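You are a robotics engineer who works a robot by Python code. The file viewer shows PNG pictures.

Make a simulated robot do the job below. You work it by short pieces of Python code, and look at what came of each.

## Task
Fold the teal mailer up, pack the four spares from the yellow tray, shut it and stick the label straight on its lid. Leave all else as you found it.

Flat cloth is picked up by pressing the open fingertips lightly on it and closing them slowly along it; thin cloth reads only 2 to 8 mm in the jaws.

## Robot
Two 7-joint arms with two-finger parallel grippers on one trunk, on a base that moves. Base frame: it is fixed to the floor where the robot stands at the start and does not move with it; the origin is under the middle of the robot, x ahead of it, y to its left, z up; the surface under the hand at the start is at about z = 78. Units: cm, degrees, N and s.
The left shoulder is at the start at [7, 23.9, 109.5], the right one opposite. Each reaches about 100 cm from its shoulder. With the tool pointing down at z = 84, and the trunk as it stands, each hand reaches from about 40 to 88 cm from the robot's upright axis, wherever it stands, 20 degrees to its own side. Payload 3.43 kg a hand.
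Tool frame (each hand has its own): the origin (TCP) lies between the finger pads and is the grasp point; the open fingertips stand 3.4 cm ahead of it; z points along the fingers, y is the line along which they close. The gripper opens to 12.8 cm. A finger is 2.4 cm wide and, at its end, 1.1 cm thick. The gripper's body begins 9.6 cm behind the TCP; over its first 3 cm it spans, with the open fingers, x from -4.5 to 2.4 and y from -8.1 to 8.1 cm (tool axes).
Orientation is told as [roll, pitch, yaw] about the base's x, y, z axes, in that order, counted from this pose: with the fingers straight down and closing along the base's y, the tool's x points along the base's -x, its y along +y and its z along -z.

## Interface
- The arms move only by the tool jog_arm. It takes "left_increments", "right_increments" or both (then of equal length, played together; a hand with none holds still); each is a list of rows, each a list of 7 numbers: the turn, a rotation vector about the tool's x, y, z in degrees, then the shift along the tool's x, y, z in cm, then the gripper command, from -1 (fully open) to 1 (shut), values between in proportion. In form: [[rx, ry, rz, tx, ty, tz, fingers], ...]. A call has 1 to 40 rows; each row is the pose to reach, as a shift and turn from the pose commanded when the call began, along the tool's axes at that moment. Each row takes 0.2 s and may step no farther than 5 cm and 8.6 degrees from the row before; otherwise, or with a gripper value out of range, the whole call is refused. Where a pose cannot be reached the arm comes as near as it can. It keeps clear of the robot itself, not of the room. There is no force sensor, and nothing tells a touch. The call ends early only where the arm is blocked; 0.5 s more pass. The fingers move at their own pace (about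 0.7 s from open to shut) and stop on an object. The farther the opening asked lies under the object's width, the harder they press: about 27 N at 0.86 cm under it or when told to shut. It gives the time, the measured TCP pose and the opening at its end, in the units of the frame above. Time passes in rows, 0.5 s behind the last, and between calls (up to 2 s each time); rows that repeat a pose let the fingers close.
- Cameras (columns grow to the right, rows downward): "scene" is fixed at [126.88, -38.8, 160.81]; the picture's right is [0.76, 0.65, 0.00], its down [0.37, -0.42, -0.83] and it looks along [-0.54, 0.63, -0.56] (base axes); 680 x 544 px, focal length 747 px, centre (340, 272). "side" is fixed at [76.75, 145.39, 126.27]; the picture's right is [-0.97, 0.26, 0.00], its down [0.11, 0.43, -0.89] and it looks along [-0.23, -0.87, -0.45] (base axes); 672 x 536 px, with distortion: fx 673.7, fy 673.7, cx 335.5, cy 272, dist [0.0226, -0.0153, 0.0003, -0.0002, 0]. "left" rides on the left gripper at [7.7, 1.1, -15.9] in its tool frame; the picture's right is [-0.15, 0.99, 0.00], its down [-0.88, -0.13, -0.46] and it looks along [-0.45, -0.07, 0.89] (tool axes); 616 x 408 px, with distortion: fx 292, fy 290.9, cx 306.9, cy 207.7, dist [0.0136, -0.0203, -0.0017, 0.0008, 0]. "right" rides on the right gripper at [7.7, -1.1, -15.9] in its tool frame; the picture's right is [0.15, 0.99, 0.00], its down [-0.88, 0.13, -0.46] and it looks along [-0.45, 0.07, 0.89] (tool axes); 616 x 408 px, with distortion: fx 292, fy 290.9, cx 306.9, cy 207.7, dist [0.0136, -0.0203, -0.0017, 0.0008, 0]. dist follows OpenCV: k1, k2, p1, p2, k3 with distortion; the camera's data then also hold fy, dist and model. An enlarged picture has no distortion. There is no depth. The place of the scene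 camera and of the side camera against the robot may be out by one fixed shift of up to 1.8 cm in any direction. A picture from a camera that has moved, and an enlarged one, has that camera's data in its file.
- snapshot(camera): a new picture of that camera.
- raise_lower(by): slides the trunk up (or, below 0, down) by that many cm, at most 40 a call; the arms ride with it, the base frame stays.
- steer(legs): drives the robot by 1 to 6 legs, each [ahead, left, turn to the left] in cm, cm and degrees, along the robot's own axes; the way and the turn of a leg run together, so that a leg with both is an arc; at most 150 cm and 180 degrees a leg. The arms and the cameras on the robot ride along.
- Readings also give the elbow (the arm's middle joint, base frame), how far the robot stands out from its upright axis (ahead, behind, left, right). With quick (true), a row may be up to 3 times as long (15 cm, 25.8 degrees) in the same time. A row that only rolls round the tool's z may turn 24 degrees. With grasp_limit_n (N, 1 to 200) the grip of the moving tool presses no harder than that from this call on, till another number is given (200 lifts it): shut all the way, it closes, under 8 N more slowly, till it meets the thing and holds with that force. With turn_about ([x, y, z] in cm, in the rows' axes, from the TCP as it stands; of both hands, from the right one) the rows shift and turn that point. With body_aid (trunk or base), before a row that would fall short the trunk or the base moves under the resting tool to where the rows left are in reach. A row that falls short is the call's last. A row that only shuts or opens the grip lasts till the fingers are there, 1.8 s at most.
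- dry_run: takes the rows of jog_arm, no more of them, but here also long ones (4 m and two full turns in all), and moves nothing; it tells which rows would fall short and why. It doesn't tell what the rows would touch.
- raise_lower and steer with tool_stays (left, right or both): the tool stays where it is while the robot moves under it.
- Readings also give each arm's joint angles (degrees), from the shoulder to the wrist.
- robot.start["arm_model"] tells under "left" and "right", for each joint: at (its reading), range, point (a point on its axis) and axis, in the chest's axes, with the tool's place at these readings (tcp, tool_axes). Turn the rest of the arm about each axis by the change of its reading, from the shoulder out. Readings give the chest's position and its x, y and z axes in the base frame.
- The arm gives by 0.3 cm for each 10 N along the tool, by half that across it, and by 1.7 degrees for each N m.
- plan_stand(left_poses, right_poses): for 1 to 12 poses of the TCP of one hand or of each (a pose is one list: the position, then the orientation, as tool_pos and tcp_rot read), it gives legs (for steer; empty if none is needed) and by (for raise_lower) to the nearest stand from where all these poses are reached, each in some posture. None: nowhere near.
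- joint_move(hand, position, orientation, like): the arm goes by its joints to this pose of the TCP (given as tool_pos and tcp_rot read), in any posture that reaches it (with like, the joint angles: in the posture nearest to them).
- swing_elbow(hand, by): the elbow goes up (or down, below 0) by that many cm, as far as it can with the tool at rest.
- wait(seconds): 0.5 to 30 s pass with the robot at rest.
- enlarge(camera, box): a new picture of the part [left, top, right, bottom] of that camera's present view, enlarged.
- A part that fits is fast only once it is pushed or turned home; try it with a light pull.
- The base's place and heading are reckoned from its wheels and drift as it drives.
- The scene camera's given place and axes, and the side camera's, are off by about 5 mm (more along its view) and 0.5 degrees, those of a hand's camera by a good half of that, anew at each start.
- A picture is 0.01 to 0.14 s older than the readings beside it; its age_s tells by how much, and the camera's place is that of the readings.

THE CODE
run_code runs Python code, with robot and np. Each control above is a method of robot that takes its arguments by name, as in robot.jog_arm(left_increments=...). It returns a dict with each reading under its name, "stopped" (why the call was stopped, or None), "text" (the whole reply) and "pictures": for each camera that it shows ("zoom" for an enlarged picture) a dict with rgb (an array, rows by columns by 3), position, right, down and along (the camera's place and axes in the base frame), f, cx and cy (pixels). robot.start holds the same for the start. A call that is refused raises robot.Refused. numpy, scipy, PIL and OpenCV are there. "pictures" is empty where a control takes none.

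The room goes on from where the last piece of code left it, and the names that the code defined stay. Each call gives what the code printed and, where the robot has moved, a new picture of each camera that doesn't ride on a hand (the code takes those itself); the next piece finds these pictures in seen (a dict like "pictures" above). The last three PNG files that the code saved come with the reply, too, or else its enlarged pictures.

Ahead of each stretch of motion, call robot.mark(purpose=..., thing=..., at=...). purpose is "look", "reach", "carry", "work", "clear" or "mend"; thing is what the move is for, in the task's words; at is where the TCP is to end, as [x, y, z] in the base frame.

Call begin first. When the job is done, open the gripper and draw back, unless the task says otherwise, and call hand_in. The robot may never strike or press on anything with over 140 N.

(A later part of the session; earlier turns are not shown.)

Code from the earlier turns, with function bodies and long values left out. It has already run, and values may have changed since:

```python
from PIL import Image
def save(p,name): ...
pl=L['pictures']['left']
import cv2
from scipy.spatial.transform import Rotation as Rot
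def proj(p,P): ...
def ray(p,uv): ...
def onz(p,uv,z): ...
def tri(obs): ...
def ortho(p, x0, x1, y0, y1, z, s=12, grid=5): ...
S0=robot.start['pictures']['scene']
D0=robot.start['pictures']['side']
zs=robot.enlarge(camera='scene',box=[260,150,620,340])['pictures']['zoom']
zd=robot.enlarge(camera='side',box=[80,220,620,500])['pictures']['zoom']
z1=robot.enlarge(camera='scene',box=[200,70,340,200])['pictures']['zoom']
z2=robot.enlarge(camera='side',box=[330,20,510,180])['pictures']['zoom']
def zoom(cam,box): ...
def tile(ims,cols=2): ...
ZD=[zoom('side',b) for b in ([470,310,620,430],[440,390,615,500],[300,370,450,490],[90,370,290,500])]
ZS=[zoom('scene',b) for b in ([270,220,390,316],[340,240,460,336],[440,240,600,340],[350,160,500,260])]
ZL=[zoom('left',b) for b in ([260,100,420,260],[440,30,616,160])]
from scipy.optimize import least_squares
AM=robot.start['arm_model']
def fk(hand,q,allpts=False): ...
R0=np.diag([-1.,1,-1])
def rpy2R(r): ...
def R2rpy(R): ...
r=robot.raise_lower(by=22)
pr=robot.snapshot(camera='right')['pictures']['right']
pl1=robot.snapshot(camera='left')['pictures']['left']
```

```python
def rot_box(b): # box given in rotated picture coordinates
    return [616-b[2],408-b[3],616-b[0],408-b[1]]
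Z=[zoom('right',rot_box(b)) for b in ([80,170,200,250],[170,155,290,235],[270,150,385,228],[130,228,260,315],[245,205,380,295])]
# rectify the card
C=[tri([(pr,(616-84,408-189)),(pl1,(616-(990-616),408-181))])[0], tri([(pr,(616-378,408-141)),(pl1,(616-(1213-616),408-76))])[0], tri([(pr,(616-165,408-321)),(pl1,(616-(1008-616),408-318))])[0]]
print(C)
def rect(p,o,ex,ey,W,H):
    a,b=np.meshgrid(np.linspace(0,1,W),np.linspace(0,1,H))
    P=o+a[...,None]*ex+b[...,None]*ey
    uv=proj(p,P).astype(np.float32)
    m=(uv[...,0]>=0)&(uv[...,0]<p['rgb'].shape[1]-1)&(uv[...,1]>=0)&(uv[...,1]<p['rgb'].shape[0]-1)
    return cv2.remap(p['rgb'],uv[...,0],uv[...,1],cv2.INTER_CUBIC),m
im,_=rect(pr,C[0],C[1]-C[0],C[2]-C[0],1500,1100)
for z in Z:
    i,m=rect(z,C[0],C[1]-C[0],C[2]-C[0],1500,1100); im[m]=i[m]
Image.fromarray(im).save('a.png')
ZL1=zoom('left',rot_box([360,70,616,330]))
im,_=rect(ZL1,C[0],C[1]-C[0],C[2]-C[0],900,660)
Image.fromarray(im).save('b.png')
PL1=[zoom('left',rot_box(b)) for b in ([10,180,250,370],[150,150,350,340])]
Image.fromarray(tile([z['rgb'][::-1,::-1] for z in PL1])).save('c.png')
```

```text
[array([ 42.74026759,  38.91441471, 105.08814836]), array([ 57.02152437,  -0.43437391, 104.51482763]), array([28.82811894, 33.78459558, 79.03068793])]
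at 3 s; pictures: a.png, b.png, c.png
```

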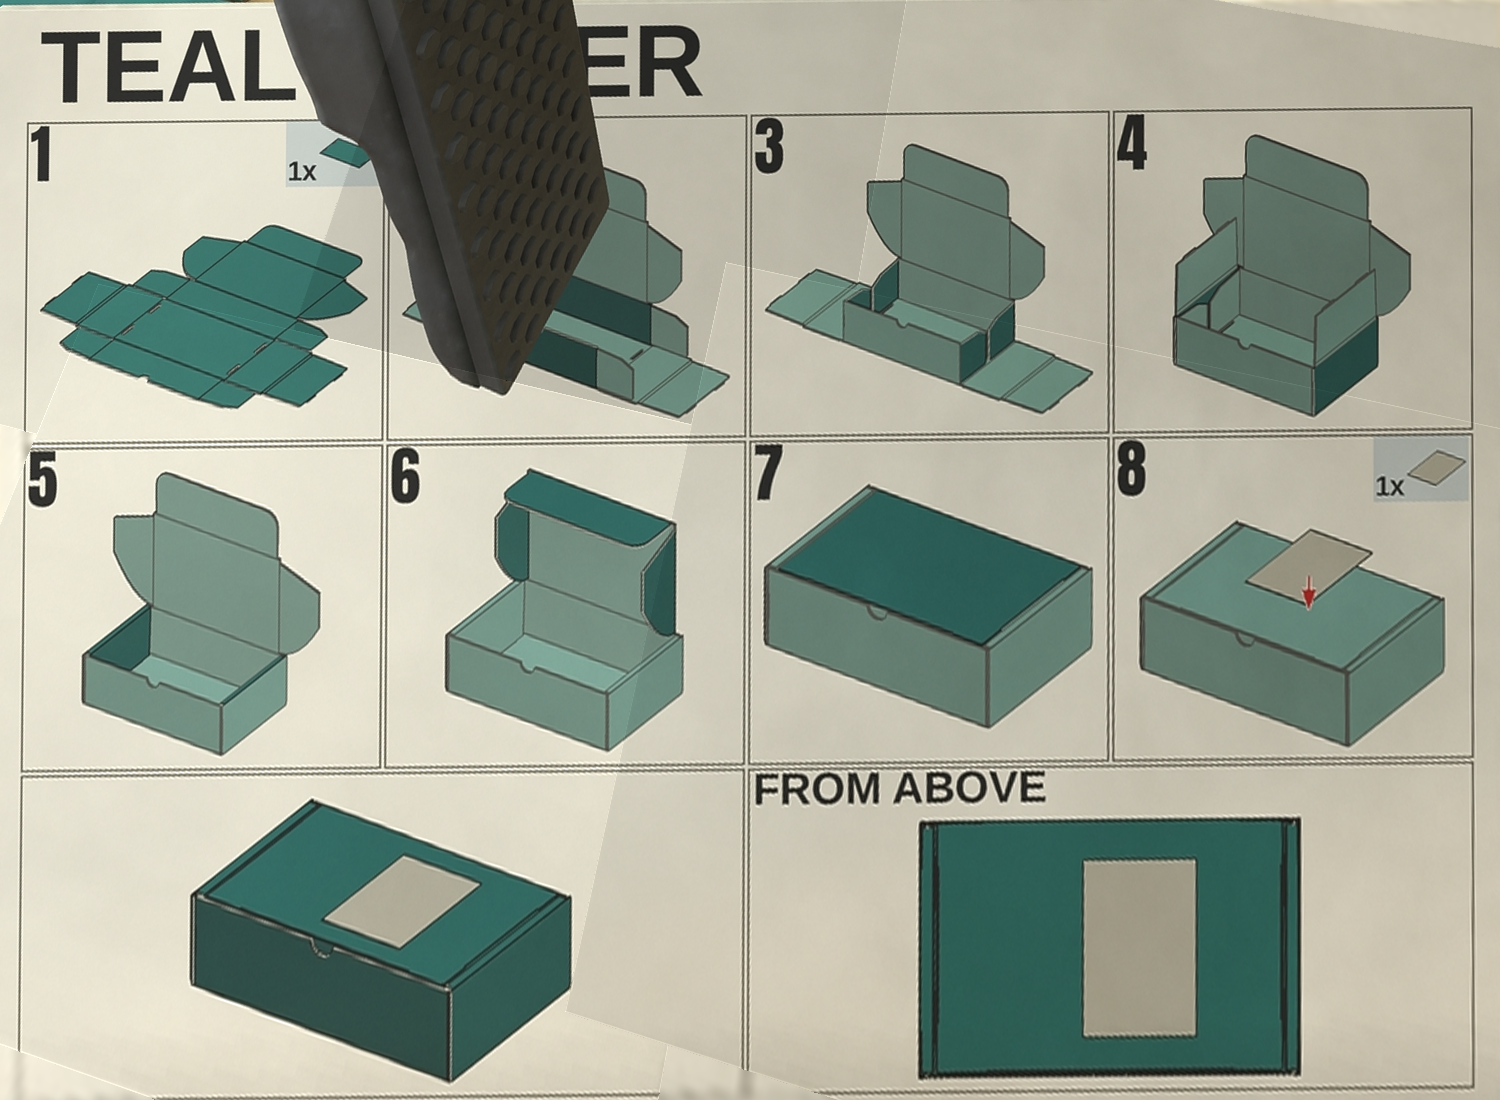

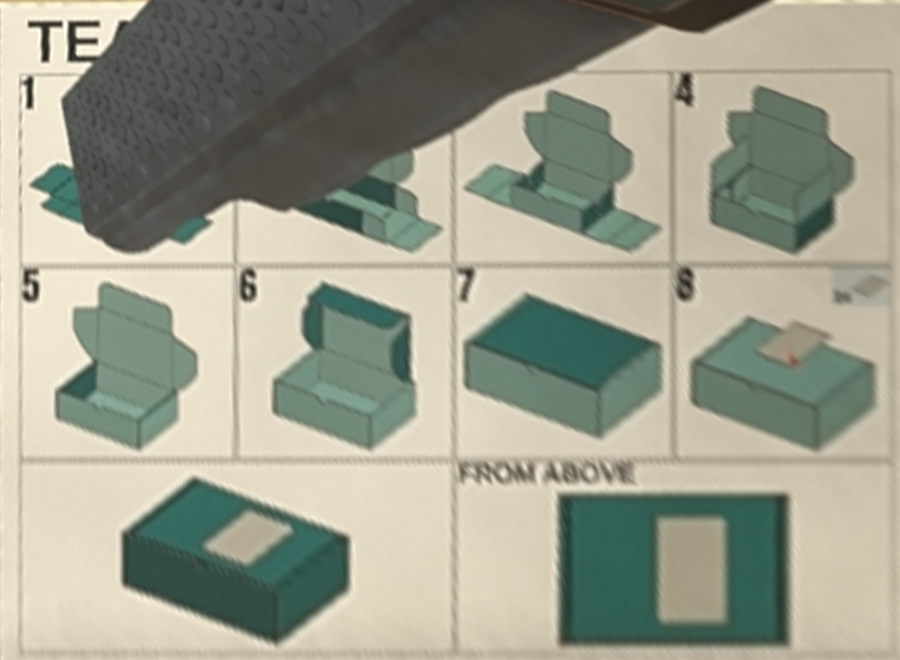

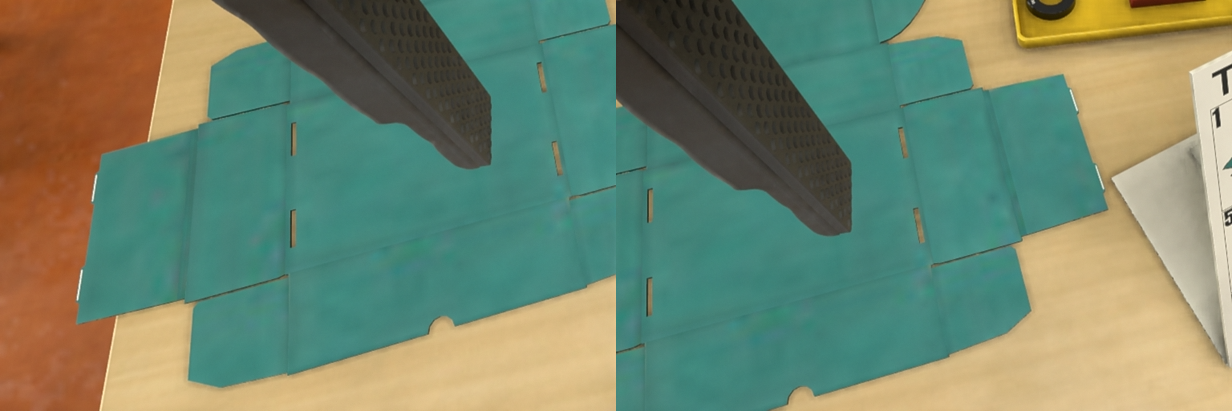

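```python
def frame(c,yaw):
    a=np.radians(yaw); return np.array([c[0],c[1],c[2]]),np.array([[np.cos(a),-np.sin(a),0],[np.sin(a),np.cos(a),0],[0,0,1]])
def orthoB(ps,c,yaw,u0,u1,v0,v1,s=16,grid=2,h=0):
    o,Rb=frame(c,yaw)
    us=u1-(np.arange(int((u1-u0)*s))+.5)/s; vs=v1-(np.arange(int((v1-v0)*s))+.5)/s
    U,V=np.meshgrid(us,vs,indexing='ij'); P=np.stack([U,V,np.full_like(U,h)],-1)@Rb.T+o
    im=np.zeros(U.shape+(3,),np.uint8)
    for p in ps:
        uv=proj(p,P).astype(np.float32)
        m=(uv[...,0]>=0)&(uv[...,0]<p['rgb'].shape[1]-1)&(uv[...,1]>=0)&(uv[...,1]<p['rgb'].shape[0]-1)&((P-p['position'])@p['along']>0)
        i=cv2.remap(p['rgb'],uv[...,0],uv[...,1],cv2.INTER_CUBIC); im[m]=i[m]
    if grid:
        for x in np.arange(np.ceil(u0/grid)*grid,u1,grid):
            r=int((u1-x)*s); cv2.line(im,(0,r),(8,r),(255,0,0),1); cv2.putText(im,str(int(x)),(9,r+4),0,0.35,(255,0,0),1)
        for y in np.arange(np.ceil(v0/grid)*grid,v1,grid):
            c_=int((v1-y)*s); cv2.line(im,(c_,0),(c_,8),(255,0,0),1); cv2.putText(im,str(int(y)),(c_-7,18),0,0.35,(255,0,0),1)
    return im
Image.fromarray(orthoB([pl1]+PL1,[47.5,71,78.3],7.2,-20,25,-32,32,s=20)).save('a.png')
ZD2=[zoom('side',b) for b in ([90,280,350,490],[250,230,510,400],[330,320,620,500])]
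Image.fromarray(orthoB([zd]+ZD2,[47.0,70.4,78.3],7.0,-20,44,-32,32,s=20)).save('b.png')
```

```text
at 3 s; pictures: a.png, b.png
```

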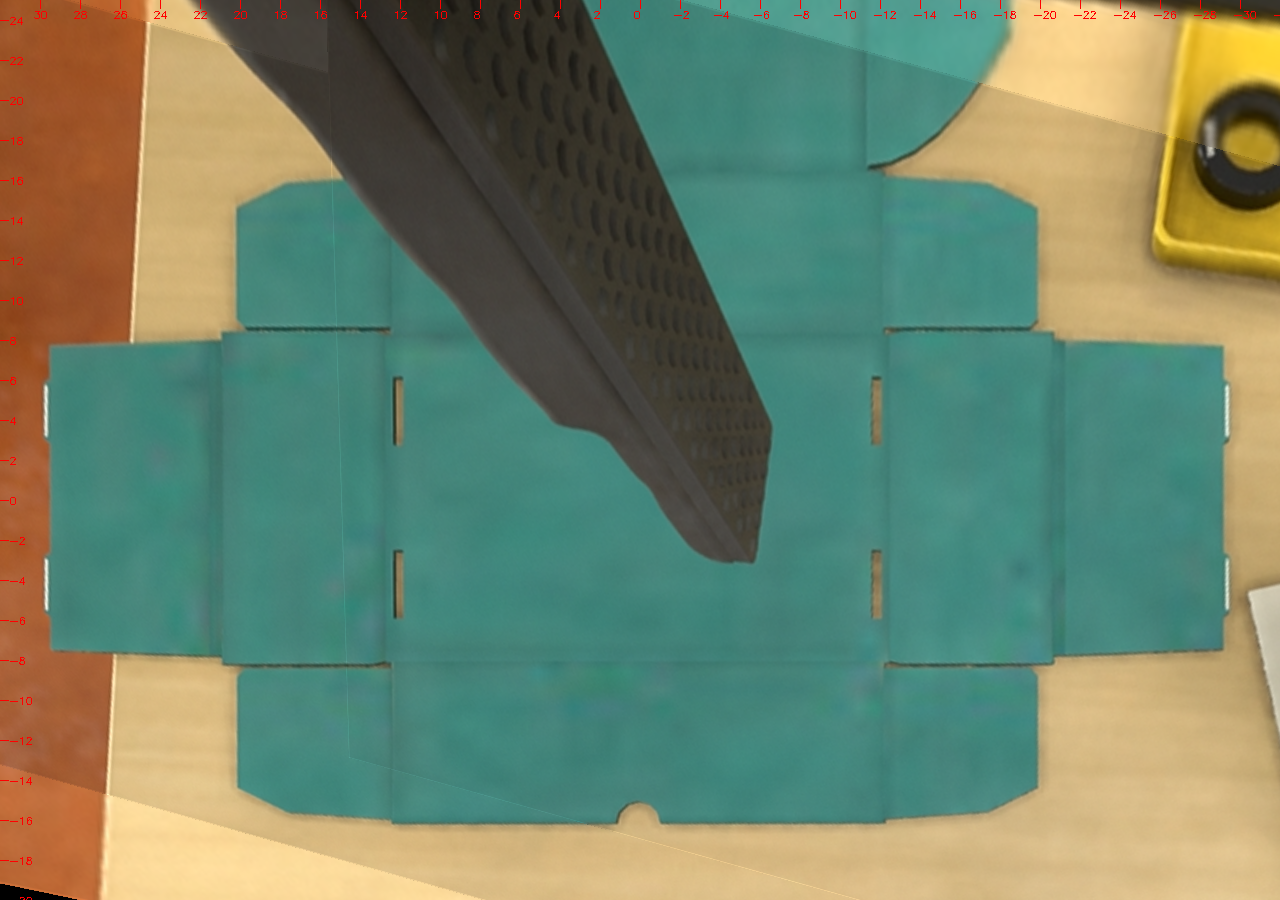

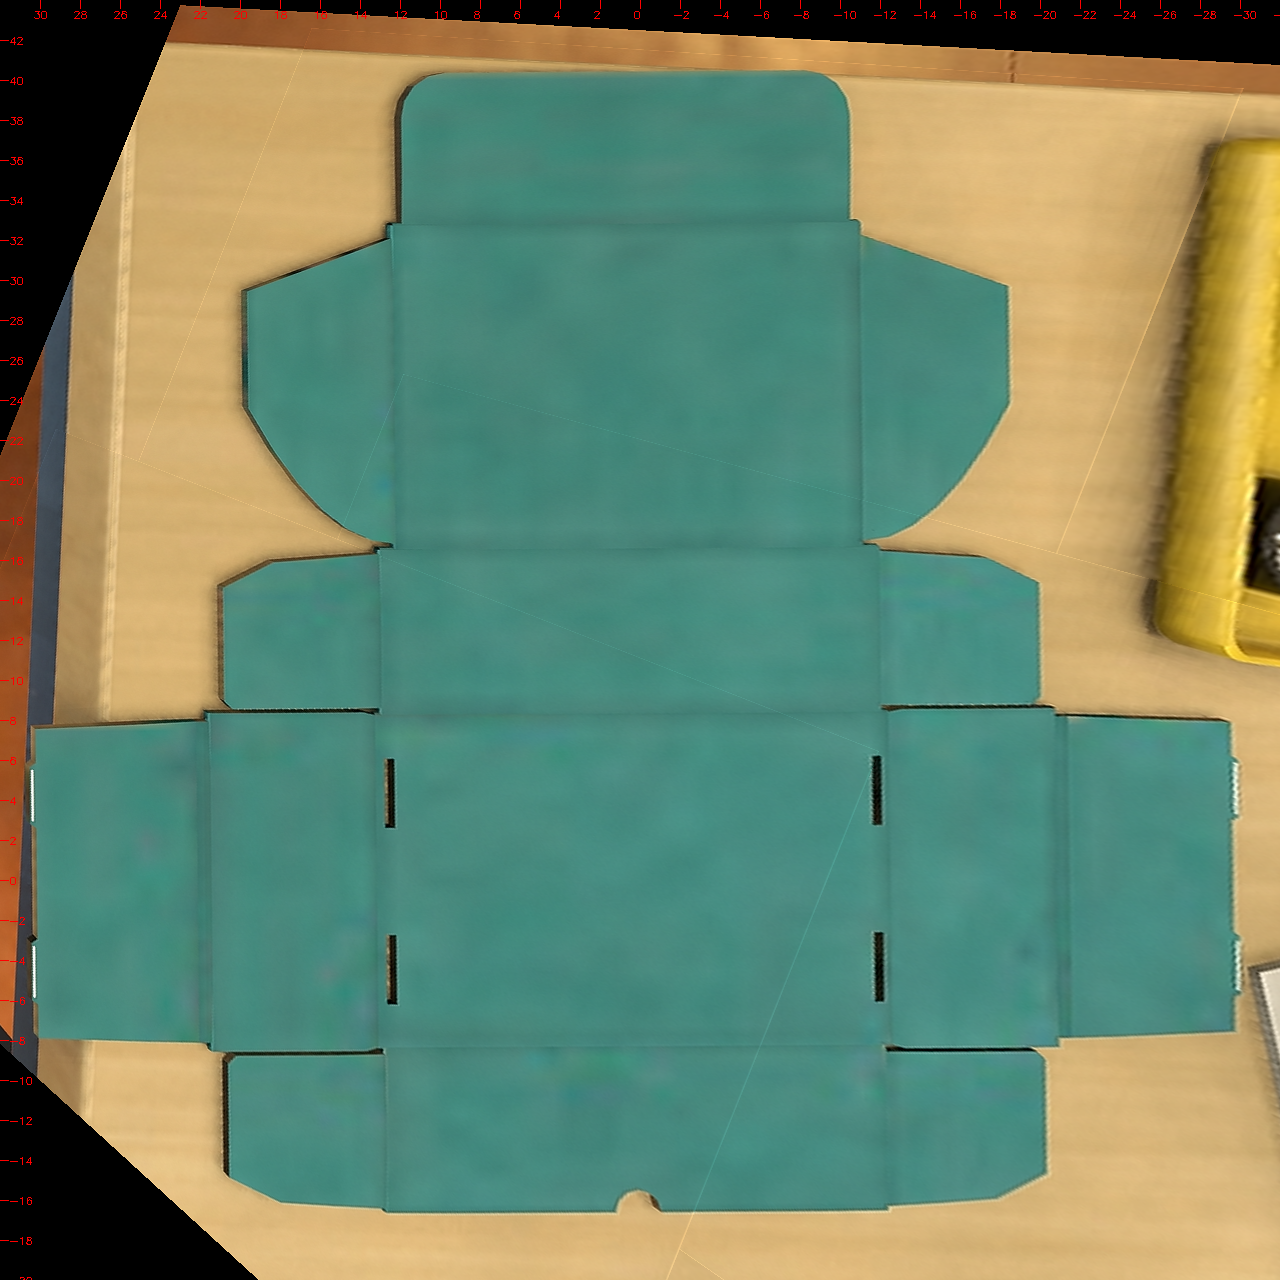

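```python
def o2w(c,yaw,u1,v1,s,px):
    o,Rb=frame(c,yaw); return o+Rb@np.array([u1-px[1]/s,v1-px[0]/s,0])
BC=frame([47.5,71,78.3],7.2); BC=BC[0]+BC[1]@[0.13,0.15,0]; BY=7.2; print(BC)
def B(u,v,h=0):
    o,Rb=frame(BC,BY); return o+Rb@np.array([u,v,h],float)
ZS2=[zoom('scene',b) for b in ([270,200,440,320],[340,160,510,270],[420,210,600,335])]
Image.fromarray(orthoB([zs]+ZS2,[45.3,72.3,78.3],7.0,-20,44,-32,32,s=20)).save('b.png')
```

```text
[47.61017493 71.16511053 78.3       ]
at 3 s; pictures: b.png
```

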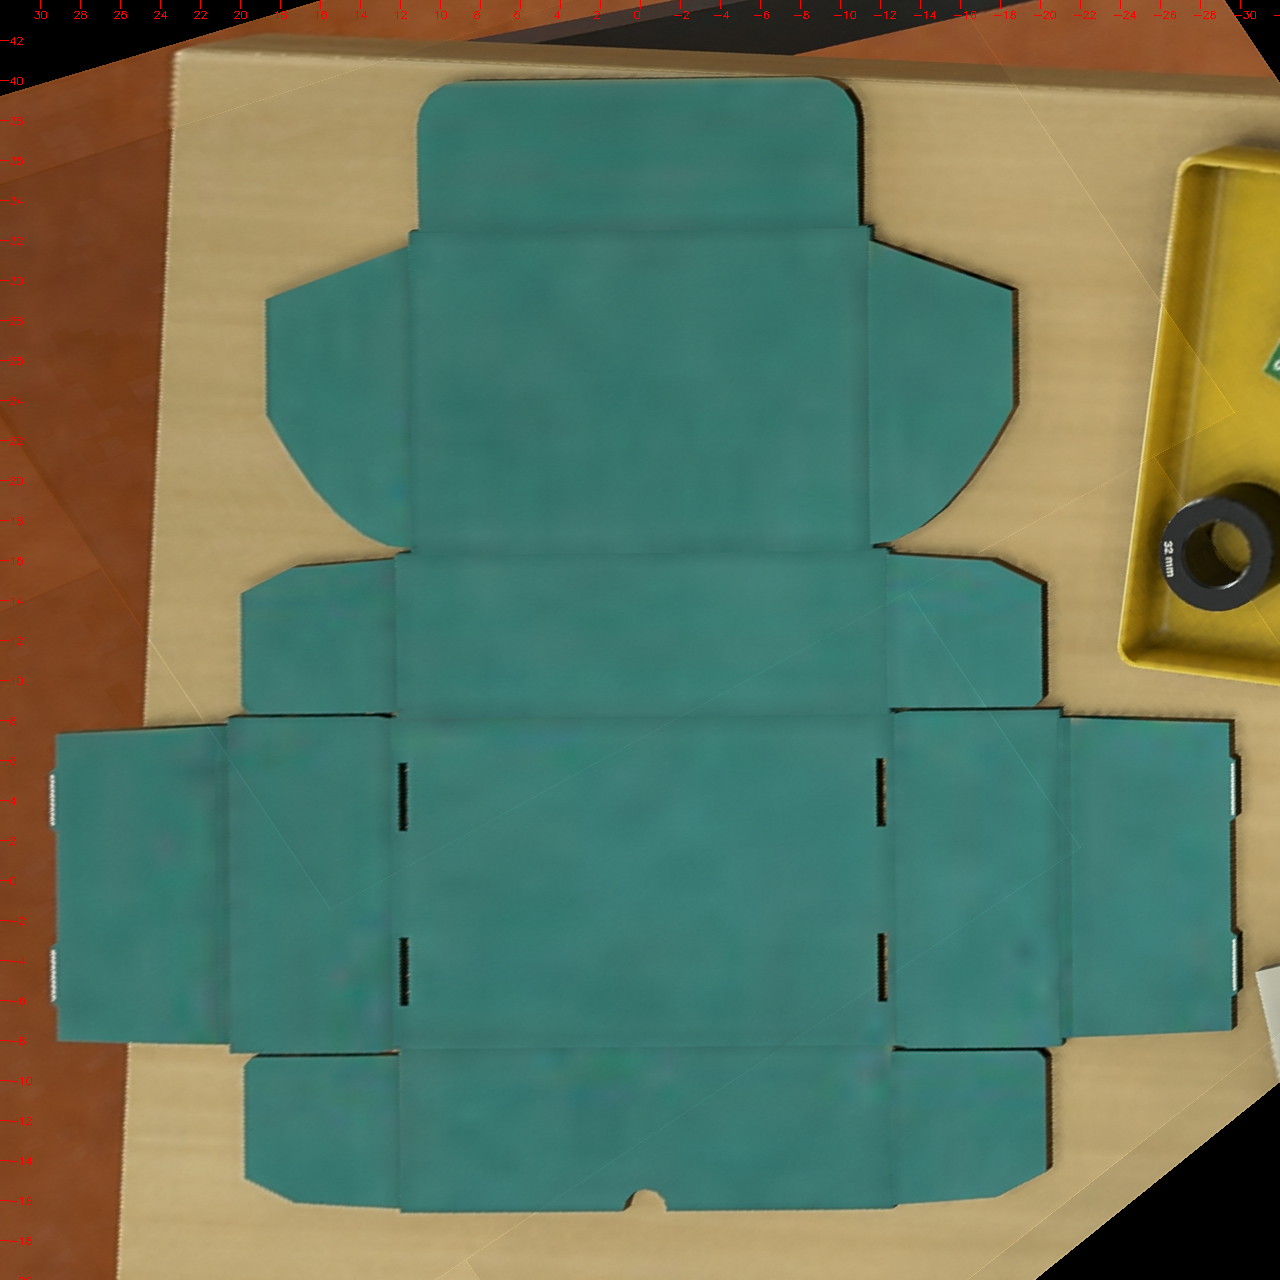

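```python
MP={'s1':(4.33,11.95),'s2':(-4.33,11.95),'s3':(4.33,-11.95),'s4':(-4.33,-11.95),'i1':(7.6,29.35),'i2':(-7.6,29.35),'i3':(7.6,-29.35),'i4':(-7.6,-29.35),'f1':(-16.3,12.35),'f2':(-16.3,-12.35),'w1':(29.3,18.65),'w2':(29.3,-18.65)}
obsB=[]
def addo(cam,p,c,yaw,u1,v1,s,d):
    for k,px in d.items(): obsB.append((cam,p,k,proj(p,o2w(c,yaw,u1,v1,s,px))))
addo('side',D0,[47.0,70.4,78.3],7.0,44,32,20,{'s1':(390,793),'s2':(392,970),'s3':(877,790),'s4':(879,967),'i1':(35,728),'i2':(39,1037),'i3':(1230,719),'i4':(1235,1031),'f1':(385,1209),'f2':(888,1209),'w1':(248,291),'w2':(1008,286)})
addo('scene',S0,[45.3,72.3,78.3],7.0,44,32,20,{'s1':(403,797),'s2':(404,972),'s3':(881,792),'s4':(882,967),'i1':(57,734),'i2':(58,1040),'i3':(1229,721),'i4':(1232,1029),'f1':(401,1212),'f2':(893,1207),'w1':(266,299),'w2':(1013,290)})
addo('left',pl1,[47.5,71,78.3],7.2,25,32,20,{'s1':(398,411),'s2':(398,584),'s3':(877,410),'s4':(877,583),'i1':(50,347),'i2':(51,650),'i3':(1223,346),'i4':(1223,649),'f1':(392,823),'f2':(886,822)})
for k,px in {'s3':(354,117),'s4':(365,203),'s1':(116,147),'s2':(127,233),'f2':(384,321),'i4':(541,214)}.items():
    obsB.append(('left',pl,k,proj(pl,[65-px[1]/10,95-px[0]/10,78.3])))
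c0=np.array([34.0,48.08,97.49])
obsF=[('scene',z1,c0+[-1.2,6.4,-3.4],(394,418)),('scene',z1,c0+[1.2,6.4,-3.4],(432,432)),
      ('side',z2,c0+[1.2,7.5,-3.4],(449,504)),('side',z2,c0+[-1.2,7.5,-3.4],(500,499)),('side',z2,c0+[1.2,-6.4,-3.4],(335,419)),('side',z2,c0+[-1.2,-6.4,-3.4],(380,415))]
def corr(p,x):
    q=dict(p); M=np.stack([p['right'],p['down'],p['along']],1)
    q['position']=p['position']+M@x[:3]; M2=M@Rot.from_rotvec(np.radians(x[3:6])).as_matrix()
    q['right'],q['down'],q['along']=M2.T; return q
def res(x):
    C={'scene':x[0:6],'side':x[6:12],'left':x[12:18]}; o,Rb=frame(x[18:21],x[21]); sc=x[22]; r=[]
    for cam,p,k,uv in obsB:
        P=o+Rb@np.array([*MP[k],0])*sc; q=corr(p,C[cam]); r+=list((proj(q,P)-uv)/p['f']*np.linalg.norm(P-p['position'])/0.05)
    for cam,p,P,uv in obsF:
        q=corr(p,C[cam]); r+=list((proj(q,P)-uv)/p['f']*np.linalg.norm(P-p['position'])/0.12)
    r+=list(x[0:3]/1.2)+list(x[3:6]/0.5)+list(x[6:9]/1.2)+list(x[9:12]/0.5)+list(x[12:15]/0.25)+list(x[15:18]/0.3)
    return np.array(r)
x0=np.zeros(23); x0[18:]=[47.6,71.2,78.3,7.2,1]
s=least_squares(res,x0); np.set_printoptions(precision=2,suppress=True,linewidth=160)
print(s.x[:6],s.x[6:12],s.x[12:18],s.x[18:22],'%.4f'%s.x[22]); print(np.sqrt(np.diag(np.linalg.inv(s.jac.T@s.jac)))[18:]); print(s.fun)
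CC={'scene':s.x[0:6],'side':s.x[6:12],'left':s.x[12:18],'right':np.zeros(6)}
```

```text
[ 0.39  1.39 -1.24 -0.02  0.27 -0.05] [-0.56  0.02  0.81 -0.3   0.1  -0.04] [ 0.31  0.23  0.05  0.19 -0.29 -0.29] [47.6  71.08 78.1   7.48] 0.9987
[0.09 0.11 0.07 0.19 0.  ]
[ 0.77  0.28 -0.95  0.82  0.94  0.27 -0.45  0.58  1.   -1.12 -0.88  0.27  2.64 -1.06 -0.26  0.1   0.67 -0.56 -0.91 -0.25 -0.42  0.06 -1.93  0.58 -0.72  0.31
  0.08  0.67 -0.53  0.29  0.07  0.74 -0.86 -0.79 -0.47 -0.2  -1.6  -0.42  0.66  0.2   1.24 -0.82  0.16  0.06  0.8   0.64  0.95 -0.51 -0.75  0.17 -1.97 -0.02
  0.07 -1.01 -0.54 -0.95  1.7   1.66  0.46 -0.51 -0.25  0.26 -0.83  0.3  -1.13 -0.74 -0.28 -0.83  1.47 -0.49  1.08 -0.12  0.29  0.52 -1.05  0.52  0.39  0.53
  1.88  0.39  0.52 -0.33  0.02  0.08  0.04  0.05 -0.4   0.32 -0.02 -0.22  0.04  0.03  0.33  1.16 -1.03 -0.05  0.54 -0.1  -0.46  0.01  0.67 -0.6   0.2  -0.08
  1.25  0.9   0.2   0.62 -0.97 -0.97]
at 3 s; pictures: none, as the robot has not moved
```

```python
BC=np.array([47.6,71.08,78.1]); BY=7.48
def cal(p,cam): return corr(p,CC[cam])
a=cal(pl1,'left')
print(tri([(pr,(616-268,408-371)),(a,(616-389,408-366))]),tri([(pr,(616-362,408-379)),(a,(616-497,408-337))]))
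def ikset(hand,p,R,n=40,seed=0):
    m=AM[hand]; lo,hi=np.array(m['range']).T; rng=np.random.default_rng(seed); out=[]
    def f(q):
        t,T=fk(hand,q); return np.r_[t-p,Rot.from_matrix(T@R.T).as_rotvec()*30]
    for k in range(n):
        q0=lo+(hi-lo)*(0.15+0.7*rng.random(7))
        s=least_squares(f,q0,bounds=(lo,hi),max_nfev=60)
        if s.cost<0.01: out.append(s.x)
    return out
def ik_near(hand,p,R,q0,w=0.02):
    m=AM[hand]; lo,hi=np.array(m['range']).T
    def f(q):
        t,T=fk(hand,q); mid=(q-(lo+hi)/2)/((hi-lo)/2)
        return np.r_[t-p,Rot.from_matrix(T@R.T).as_rotvec()*30,w*0.02*(q-q0),w*3*mid**3]
    s=least_squares(f,np.clip(q0,lo+.1,hi-.1),bounds=(lo,hi),max_nfev=80)
    return s.x,np.linalg.norm(s.fun[:6])
qL=np.array(r['left_joint angles']); qR=np.array(r['right_joint angles'])
for zc in (122,131.5,140):
  print('chest',zc)
  for hand,q0,ps in (('left',qL,[(-2,8,0,-90),(0,24,0,0),(12,14,0,0),(-8,0,4,-90)]),('right',qR,[(-11,-6,0,90),(0,-24,0,0),(12,-14,0,0),(-8,0,4,90)])):
    for u,v,h,ps_ in ps:
        p=np.array([55+u,v,78.1+h+3.4-zc]); q,e=ik_near(hand,p,rpy2R([0,0,ps_]),q0)
        print(hand,(u,v,h,ps_),q.round(0),round(e,2),'elbow',(fk(hand,q,True)[2][3]+[-55,0,zc-78.1]).round(0))
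```

```text
(array([17.31, 19.96, 10.62]), [1.05, 1.05]) (array([ 21.41, -12.35,  30.73]), [0.67, 0.67])
chest 122
left (-2, 8, 0, -90) [ 68.  27. -88. 106.  69. -88. -11.] 0.0 elbow [-11.  40.  29.]
left (0, 24, 0, 0) [ 60.  45. -76. 107.  68. -89.  60.] 0.0 elbow [-19.  52.  29.]
left (12, 14, 0, 0) [ 69.  25. -81.  79.  71. -87.  53.] 0.0 elbow [-11.  39.  30.]
left (-8, 0, 4, -90) [-66. 147.  48. 130.  86. -42.   1.] 15.9 elbow [-13.  45.  57.]
right (-11, -6, 0, 90) [  88.   21. -117.  120. -106.   67. -167.] 0.0 elbow [ -7. -37.  41.]
right (0, -24, 0, 0) [  74.   45.  -95.  107. -106.   78. -116.] 0.0 elbow [-17. -52.  35.]
right (12, -14, 0, 0) [  77.   25.  -96.   79.  -99.   77. -124.] 0.0 elbow [ -9. -39.  35.]
right (-8, 0, 4, 90) [  87.   15. -108.  112. -100.   74. -171.] 0.0 elbow [ -6. -32.  41.]
chest 131.5
left (-2, 8, 0, -90) [ 58.  25. -87.  98.  60. -84. -17.] 0.0 elbow [-14.  39.  32.]
left (0, 24, 0, 0) [ 47.  41. -69.  99.  58. -86.  54.] 0.0 elbow [-22.  49.  31.]
left (12, 14, 0, 0) [ 59.  21. -76.  70.  63. -82.  47.] 0.0 elbow [-13.  36.  33.]
left (-8, 0, 4, -90) [ 63.  17. -93. 106.  62. -87.  -0.] 0.0 elbow [-11.  33.  34.]
right (-11, -6, 0, 90) [  79.   19. -121.  111. -115.   63. -168.] 0.0 elbow [ -8. -35.  44.]
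right (0, -24, 0, 0) [  65.   42.  -96.   99. -113.   71. -118.] 0.0 elbow [-17. -50.  39.]
right (12, -14, 0, 0) [  69.   22.  -96.   70. -104.   71. -128.] 0.0 elbow [-10. -37.  39.]
right (-8, 0, 4, 90) [  81.   13. -115.  105. -107.   67. -172.] 0.0 elbow [ -7. -31.  45.]
chest 140
left (-2, 8, 0, -90) [ 40.  20. -69.  87.  44. -87. -30.] 0.0 elbow [-21.  36.  31.]
left (0, 24, 0, 0) [ 40.  36. -68.  89.  52. -79.  48.] 0.0 elbow [-24.  47.  35.]
left (12, 14, 0, 0) [ 51.  16. -70.  57.  54. -77.  39.] 0.0 elbow [-15.  32.  37.]
left (-8, 0, 4, -90) [ 53.  16. -90.  97.  53. -84.  -7.] 0.0 elbow [-15.  33.  37.]
right (-11, -6, 0, 90) [  72.   16. -126.  101. -120.   56. -170.] 0.0 elbow [ -9. -33.  47.]
right (0, -24, 0, 0) [  59.   38.  -98.   89. -116.   64. -121.] 0.0 elbow [-18. -48.  43.]
right (12, -14, 0, 0) [  63.   17.  -97.   57. -106.   64. -134.] 0.0 elbow [-11. -33.  42.]
right (-8, 0, 4, 90) [  76.    9. -124.   96. -110.   57. -172.] 0.0 elbow [ -7. -28.  50.]
at 3 s; pictures: none, as the robot has not moved
```

```python
robot.mark(purpose='reach',thing='teal mailer',at=[21,116,119])
r=robot.steer(legs=[[-2.6,64.1,7.4]])
print(r['text'])
pr2=robot.snapshot(camera='right')['pictures']['right']; pl2=robot.snapshot(camera='left')['pictures']['left']
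Image.fromarray(tile([pl2['rgb'][::-1,::-1],pr2['rgb'][::-1,::-1]])).save('a.png')
Image.fromarray(orthoB([pr2],BC,BY,-20,30,-32,32,s=20)).save('b.png')
Image.fromarray(orthoB([cal(pl2,'left')],BC,BY,-20,30,-32,32,s=20)).save('c.png')
```

```text
time_s: 8.0
left_tool_pos: [20.53, 115.38, 119.51]
left_tcp_rot: [0.0, 0.1, 8.0]
left_width: 12.79
left_joint angles: [24.2, 109.3, -15.4, 132.6, 109.6, -85.3, 35.2]
left_elbow: [-10.96, 127.94, 145.02]
right_tool_pos: [27.76, 74.83, 123.92]
right_tcp_rot: [-0.1, 0.1, 7.9]
right_width: 12.81
right_joint angles: [90.5, -0.9, -61.9, 120.0, -74.6, 113.7, -55.7]
right_elbow: [45.46, 49.94, 133.21]
trunk travel left (down, up): [-79.5, 14.5]
robot x, y, heading: [-6.64, 62.88, 8.0]
stands out: [57.3, 29.9, 73.4, 30.6]
chest position: [-6.24, 63.44, 131.44]
chest axes: [[0.9903, 0.1387, -0.0028], [-0.1387, 0.9903, -0.0019], [0.0025, 0.0023, 1.0]]
at 8 s; pictures: scene, side, a.png, b.png, c.png
```

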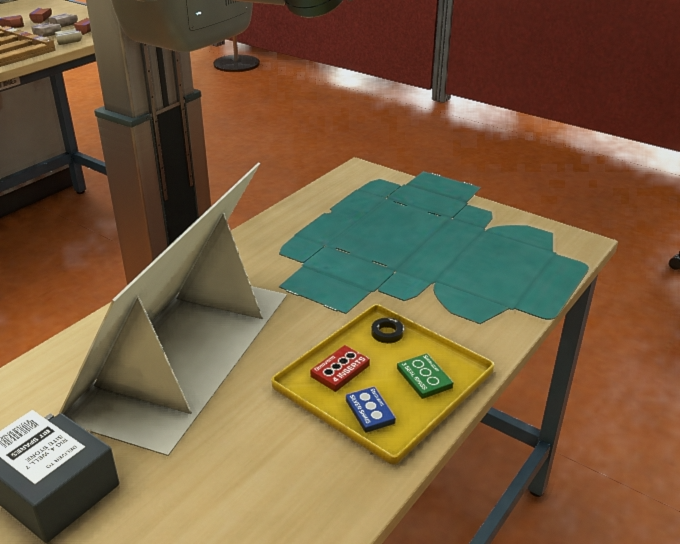

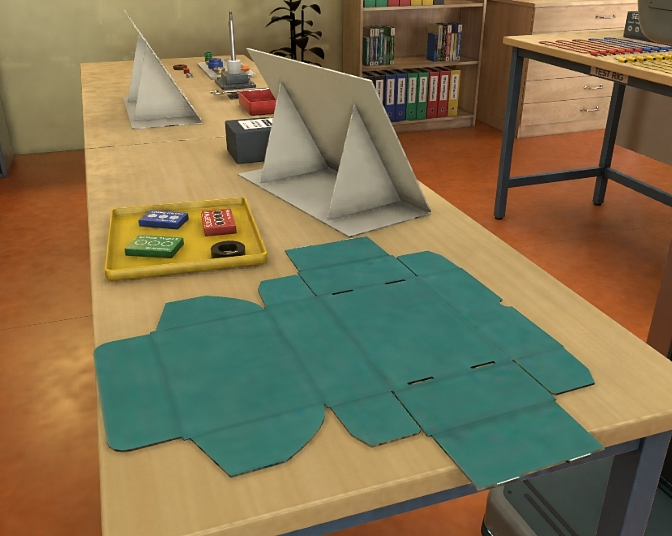

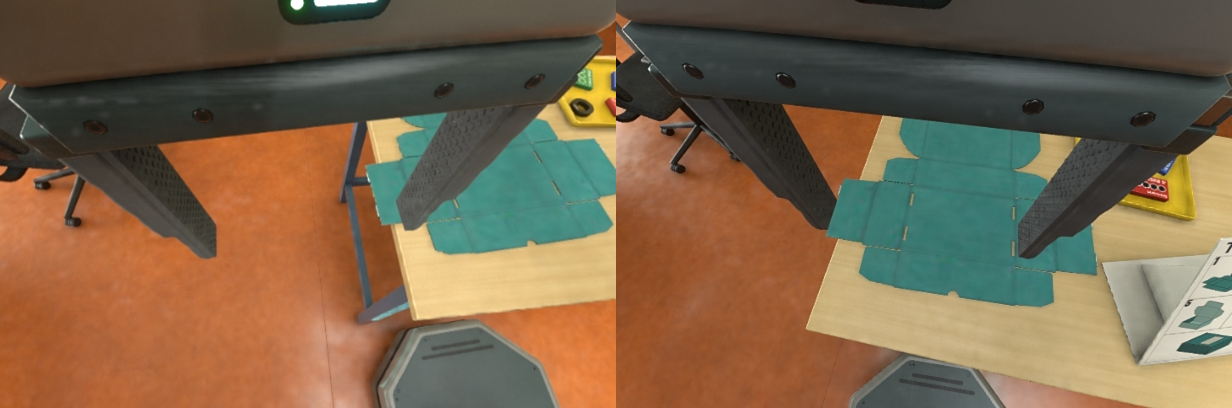

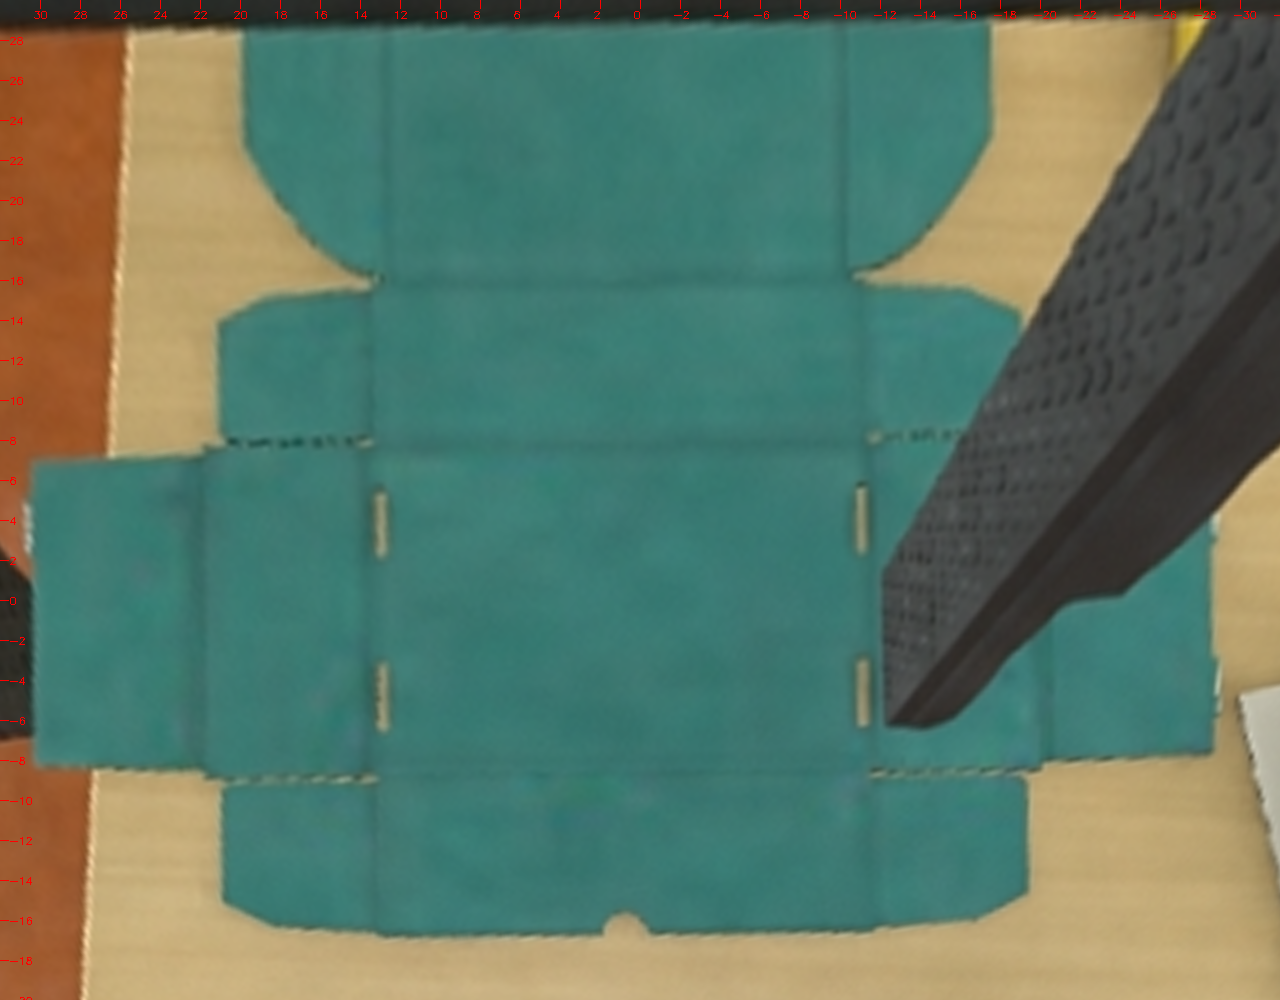

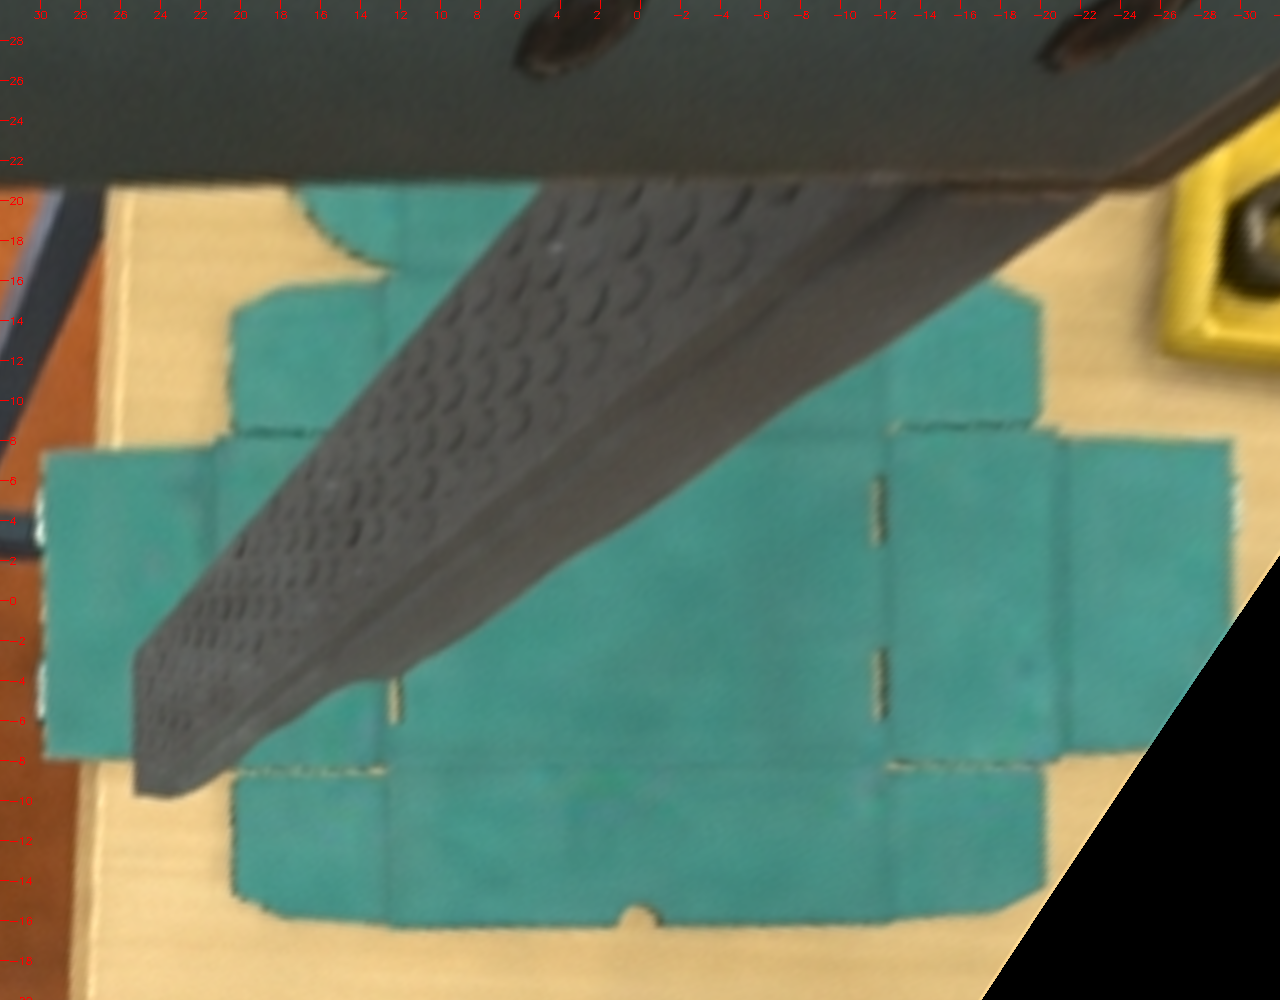

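```python
from scipy.spatial.transform import Slerp
LAST={'r':r}
CMD={}
def meas(hand,r=None):
    r=r or LAST['r']; return np.array(r[hand+'_tool_pos']),rpy2R(r[hand+'_tcp_rot'])
def sync(hand,w=None):
    p,R=meas(hand); CMD[hand]=(p,R,CMD[hand][2] if (w is None and hand in CMD) else (w if w is not None else 12.8))
sync('left');sync('right')
def RB(): return frame(BC,BY)[1]
def toB(P): return (np.asarray(P)-BC)@RB()
def ori(psi,a=0,b=0):
    # a: top of the hand leans to +u, b: to +v
    return RB()@Rot.from_euler('x',-b,degrees=True).as_matrix()@Rot.from_euler('y',a,degrees=True).as_matrix()@Rot.from_euler('z',psi,degrees=True).as_matrix()@R0
def pose(u,v,h,psi,a=0,b=0,w=12.8,ref=(0,0,3.4)):
    R=ori(psi,a,b); return (B(u,v,h)-R@np.array(ref,float),R,w)
def ang(Ra,Rb): return np.degrees(np.linalg.norm(Rot.from_matrix(Ra.T@Rb).as_rotvec()))
def interp(A,Bp,t):
    rv=Rot.from_matrix(A[1].T@Bp[1]).as_rotvec()
    return (A[0]+(Bp[0]-A[0])*t,A[1]@Rot.from_rotvec(rv*t).as_matrix(),A[2]+(Bp[2]-A[2])*t)
def seglen(A,Bp,step,astep): return max(np.linalg.norm(Bp[0]-A[0])/step,ang(A[1],Bp[1])/astep,abs(A[2]-Bp[2])/4 if min(A[2],Bp[2])>0 else 0,1e-6)
def path(start,wps,step=4.0,astep=7.5,n=None):
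    P=[start]+list(wps); Ls=np.array([seglen(P[i],P[i+1],step,astep) for i in range(len(wps))]); tot=Ls.sum()
    n=n or int(np.ceil(tot)); cs=np.r_[0,np.cumsum(Ls)]; out=[]
    for k in range(1,n+1):
        s=tot*k/n; i=min(np.searchsorted(cs,s-1e-9)-1,len(wps)-1); i=max(i,0)
        out.append(interp(P[i],P[i+1],min(1,(s-cs[i])/Ls[i])))
    return out
def torows(hand,ps):
    p0,Rc,_=CMD[hand]
    return [[*np.degrees(Rot.from_matrix(Rc.T@R).as_rotvec()).tolist(),*(Rc.T@(p-p0)).tolist(),float(np.clip(1-2*w/12.8,-1,1))] for p,R,w in ps]
def pad(L,R):
    if L and R:
        n=max(len(L),len(R)); L=L+[L[-1]]*(n-len(L)); R=R+[R[-1]]*(n-len(R))
    return L,R
def report(r):
    for h in ('left','right'):
        p,R=meas(h,r); c=CMD[h]
        print(h,'tip',toB(p+3.4*R[:,2]),'err',(p-c[0])@RB(),'rot err',np.degrees(Rot.from_matrix(R@c[1].T).as_rotvec())@RB(),'w',r[h+'_width'],'q',np.round(r[h+'_joint angles']).astype(int).tolist(),'elb',toB(r[h+'_elbow']).round(0))
    print('t',r['time_s'],'stopped',r['stopped'],'chest',r['chest position'])
def run(L=None,R=None,quiet=False,**kw):
    L,R=pad(L,R); n=len(L or R)
    for i in range(0,n,40):
        a={}
        if L: a['left_increments']=torows('left',L[i:i+40])
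        if R: a['right_increments']=torows('right',R[i:i+40])
        r=robot.jog_arm(**a,**kw); LAST['r']=r
        if L: CMD['left']=L[i:i+40][-1]
        if R: CMD['right']=R[i:i+40][-1]
        if r['stopped']:
            print('STOPPED',r['text']); break
    if not quiet: report(r)
    return r
def dry(L=None,R=None):
    L,R=pad(L,R); a={}
    n=len(L or R); idx=np.unique(np.linspace(0,n-1,min(n,40)).round().astype(int))
    if L: a['left_increments']=torows('left',[L[i] for i in idx])
    if R: a['right_increments']=torows('right',[R[i] for i in idx])
    d=robot.dry_run(**a); print(d['text']); return d
def both(Lw,Rw,step=4.0,astep=7.5):
    n=max(len(path(CMD['left'],Lw,step,astep)),len(path(CMD['right'],Rw,step,astep)))
    return path(CMD['left'],Lw,step,astep,n),path(CMD['right'],Rw,step,astep,n)
def mark(purpose,thing,P): robot.mark(purpose=purpose,thing=thing,at=[round(float(x),1) for x in P[0]])
print(toB(CMD['left'][0]),toB(CMD['right'][0]))
PLa=pose(-16.7,7,4,-90,a=-2,ref=(0,-6.4,3.4))
PRa=pose(1,-8,4,60,w=9)
Lp,Rp=both([pose(-16.7,12,14,-80,a=-2,ref=(0,-6.4,3.4)),PLa],[pose(-3,-8,18,50,w=9),PRa])
print(len(Lp)); d=dry(Lp,Rp); print(d.keys())
PR2=[zoom('right',rot_box(b)) for b in ([205,165,365,300],[300,165,490,315])]
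PL2=[zoom('left',rot_box(b)) for b in ([360,130,616,270],)]
```

```text
[-21.07  47.45  41.41] [-19.18   6.3   45.82]
14
left hand would fall short: row 10, 11, 12, 13, 14 (row 10: joint 1, 2 at its end (1 is at the shoulder); short by 2.8 cm and 5.0 degrees; another posture of the arm reaches the last pose; with body_aid the robot looks for a place from which the rows are in reach)
dict_keys(['stopped', 'text', 'left hand would fall short', 'pictures'])
at 8 s; pictures: scene, side, 049_zoom.png, 050_zoom.png, 051_zoom.png
```

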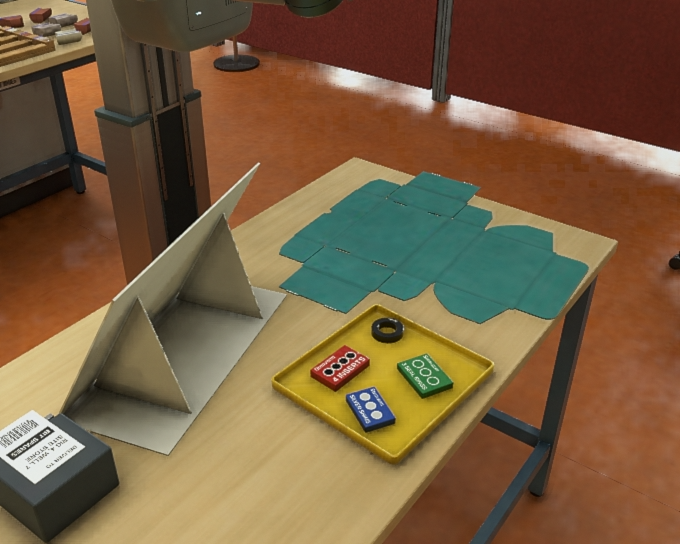

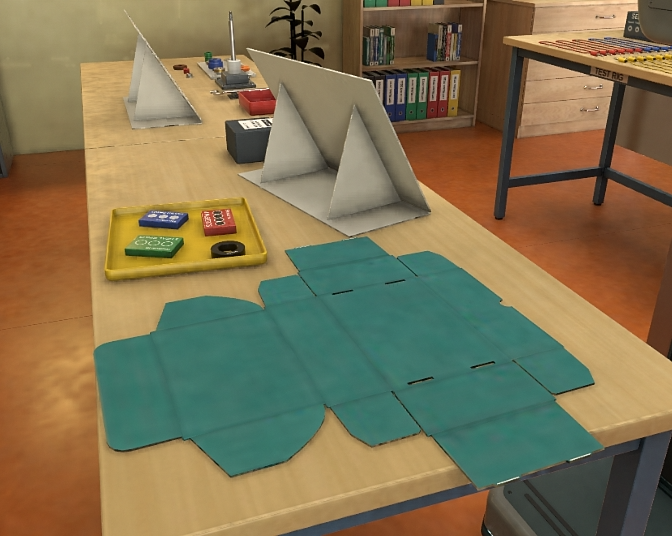

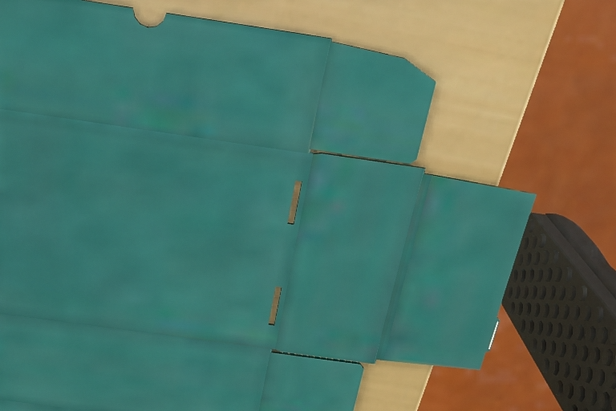

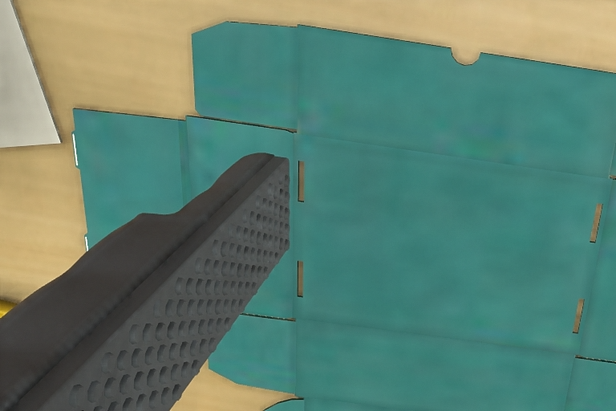

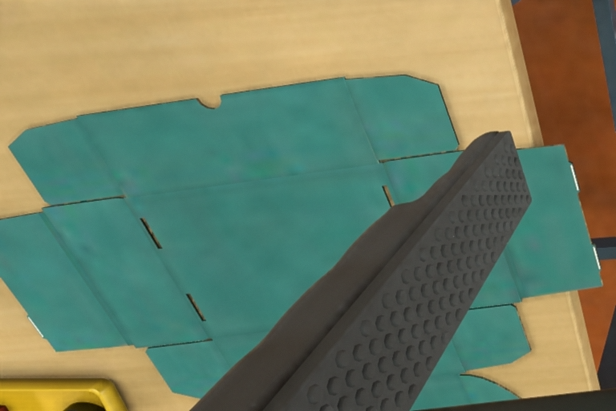

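```python
def chest(r=None):
    r=r or LAST['r']; return np.array(r['chest position']),np.array(r['chest axes']).T
def ikw(hand,P,q0,w=0.02):
    c,A=chest(); q,e=ik_near(hand,A.T@(P[0]-c),A.T@P[1],np.array(q0,float),w)
    return q,e,toB(c+A@fk(hand,q,True)[2][3])
def jmove(hand,P,like=None):
    kw={} if like is None else {'like':[float(x) for x in like]}
    r=robot.joint_move(hand=hand,position=[float(x) for x in P[0]],orientation=[float(x) for x in R2rpy(P[1])],**kw)
    LAST['r']=r; CMD[hand]=(P[0],P[1],CMD[hand][2]); report(r); return r
print(ikw('left',PLa,[45,45,-65,110,75,-75,-20],w=0.2))
mark('reach','teal mailer floor',PRa)
r=run(R=path(CMD['right'],[pose(-3,-8,18,50,w=9),PRa]))
q,e,el=ikw('left',PLa,[45,45,-65,110,75,-75,-20],w=0.2)
mark('reach','teal mailer front wall',PLa)
r=jmove('left',PLa,q)
pr3=robot.snapshot(camera='right')['pictures']['right']; pl3=robot.snapshot(camera='left')['pictures']['left']
Image.fromarray(tile([pl3['rgb'][::-1,::-1],pr3['rgb'][::-1,::-1]])).save('a.png')
```

```text
(array([ 63.58,  27.65, -96.  , 117.79,  58.68, -85.41,   2.27]), np.float64(0.008278472261230328), array([-12.85,  40.49,  35.53]))
left tip [-21.07  47.48  38.  ] err [ 0.    0.03 -0.01] rot err [0. 0. 0.] w 12.79 q [24, 109, -16, 132, 110, -85, 35] elb [-51.  64.  67.]
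right tip [ 0.83 -7.76  4.05] err [-0.17  0.24  0.05] rot err [ 0.    0.   -0.28] w 9.05 q [71, 24, -98, 98, -110, 77, -162] elb [-10. -39.  40.]
t 11.6 stopped None chest [-6.27, 63.47, 131.33]
left tip [-10.22   7.05   4.09] err [ 0.07  0.07 -0.13] rot err [-0.3  -0.1  -0.08] w 12.79 q [62, 28, -95, 119, 58, -87, 2] elb [-13.  41.  35.]
right tip [ 0.76 -7.94  4.04] err [-0.24  0.06  0.04] rot err [ 0.    0.   -0.28] w 9.05 q [71, 24, -98, 98, -110, 77, -162] elb [-10. -39.  40.]
t 16.8 stopped None chest [-6.09, 63.29, 131.47]
at 17 s; pictures: scene, side, a.png
```

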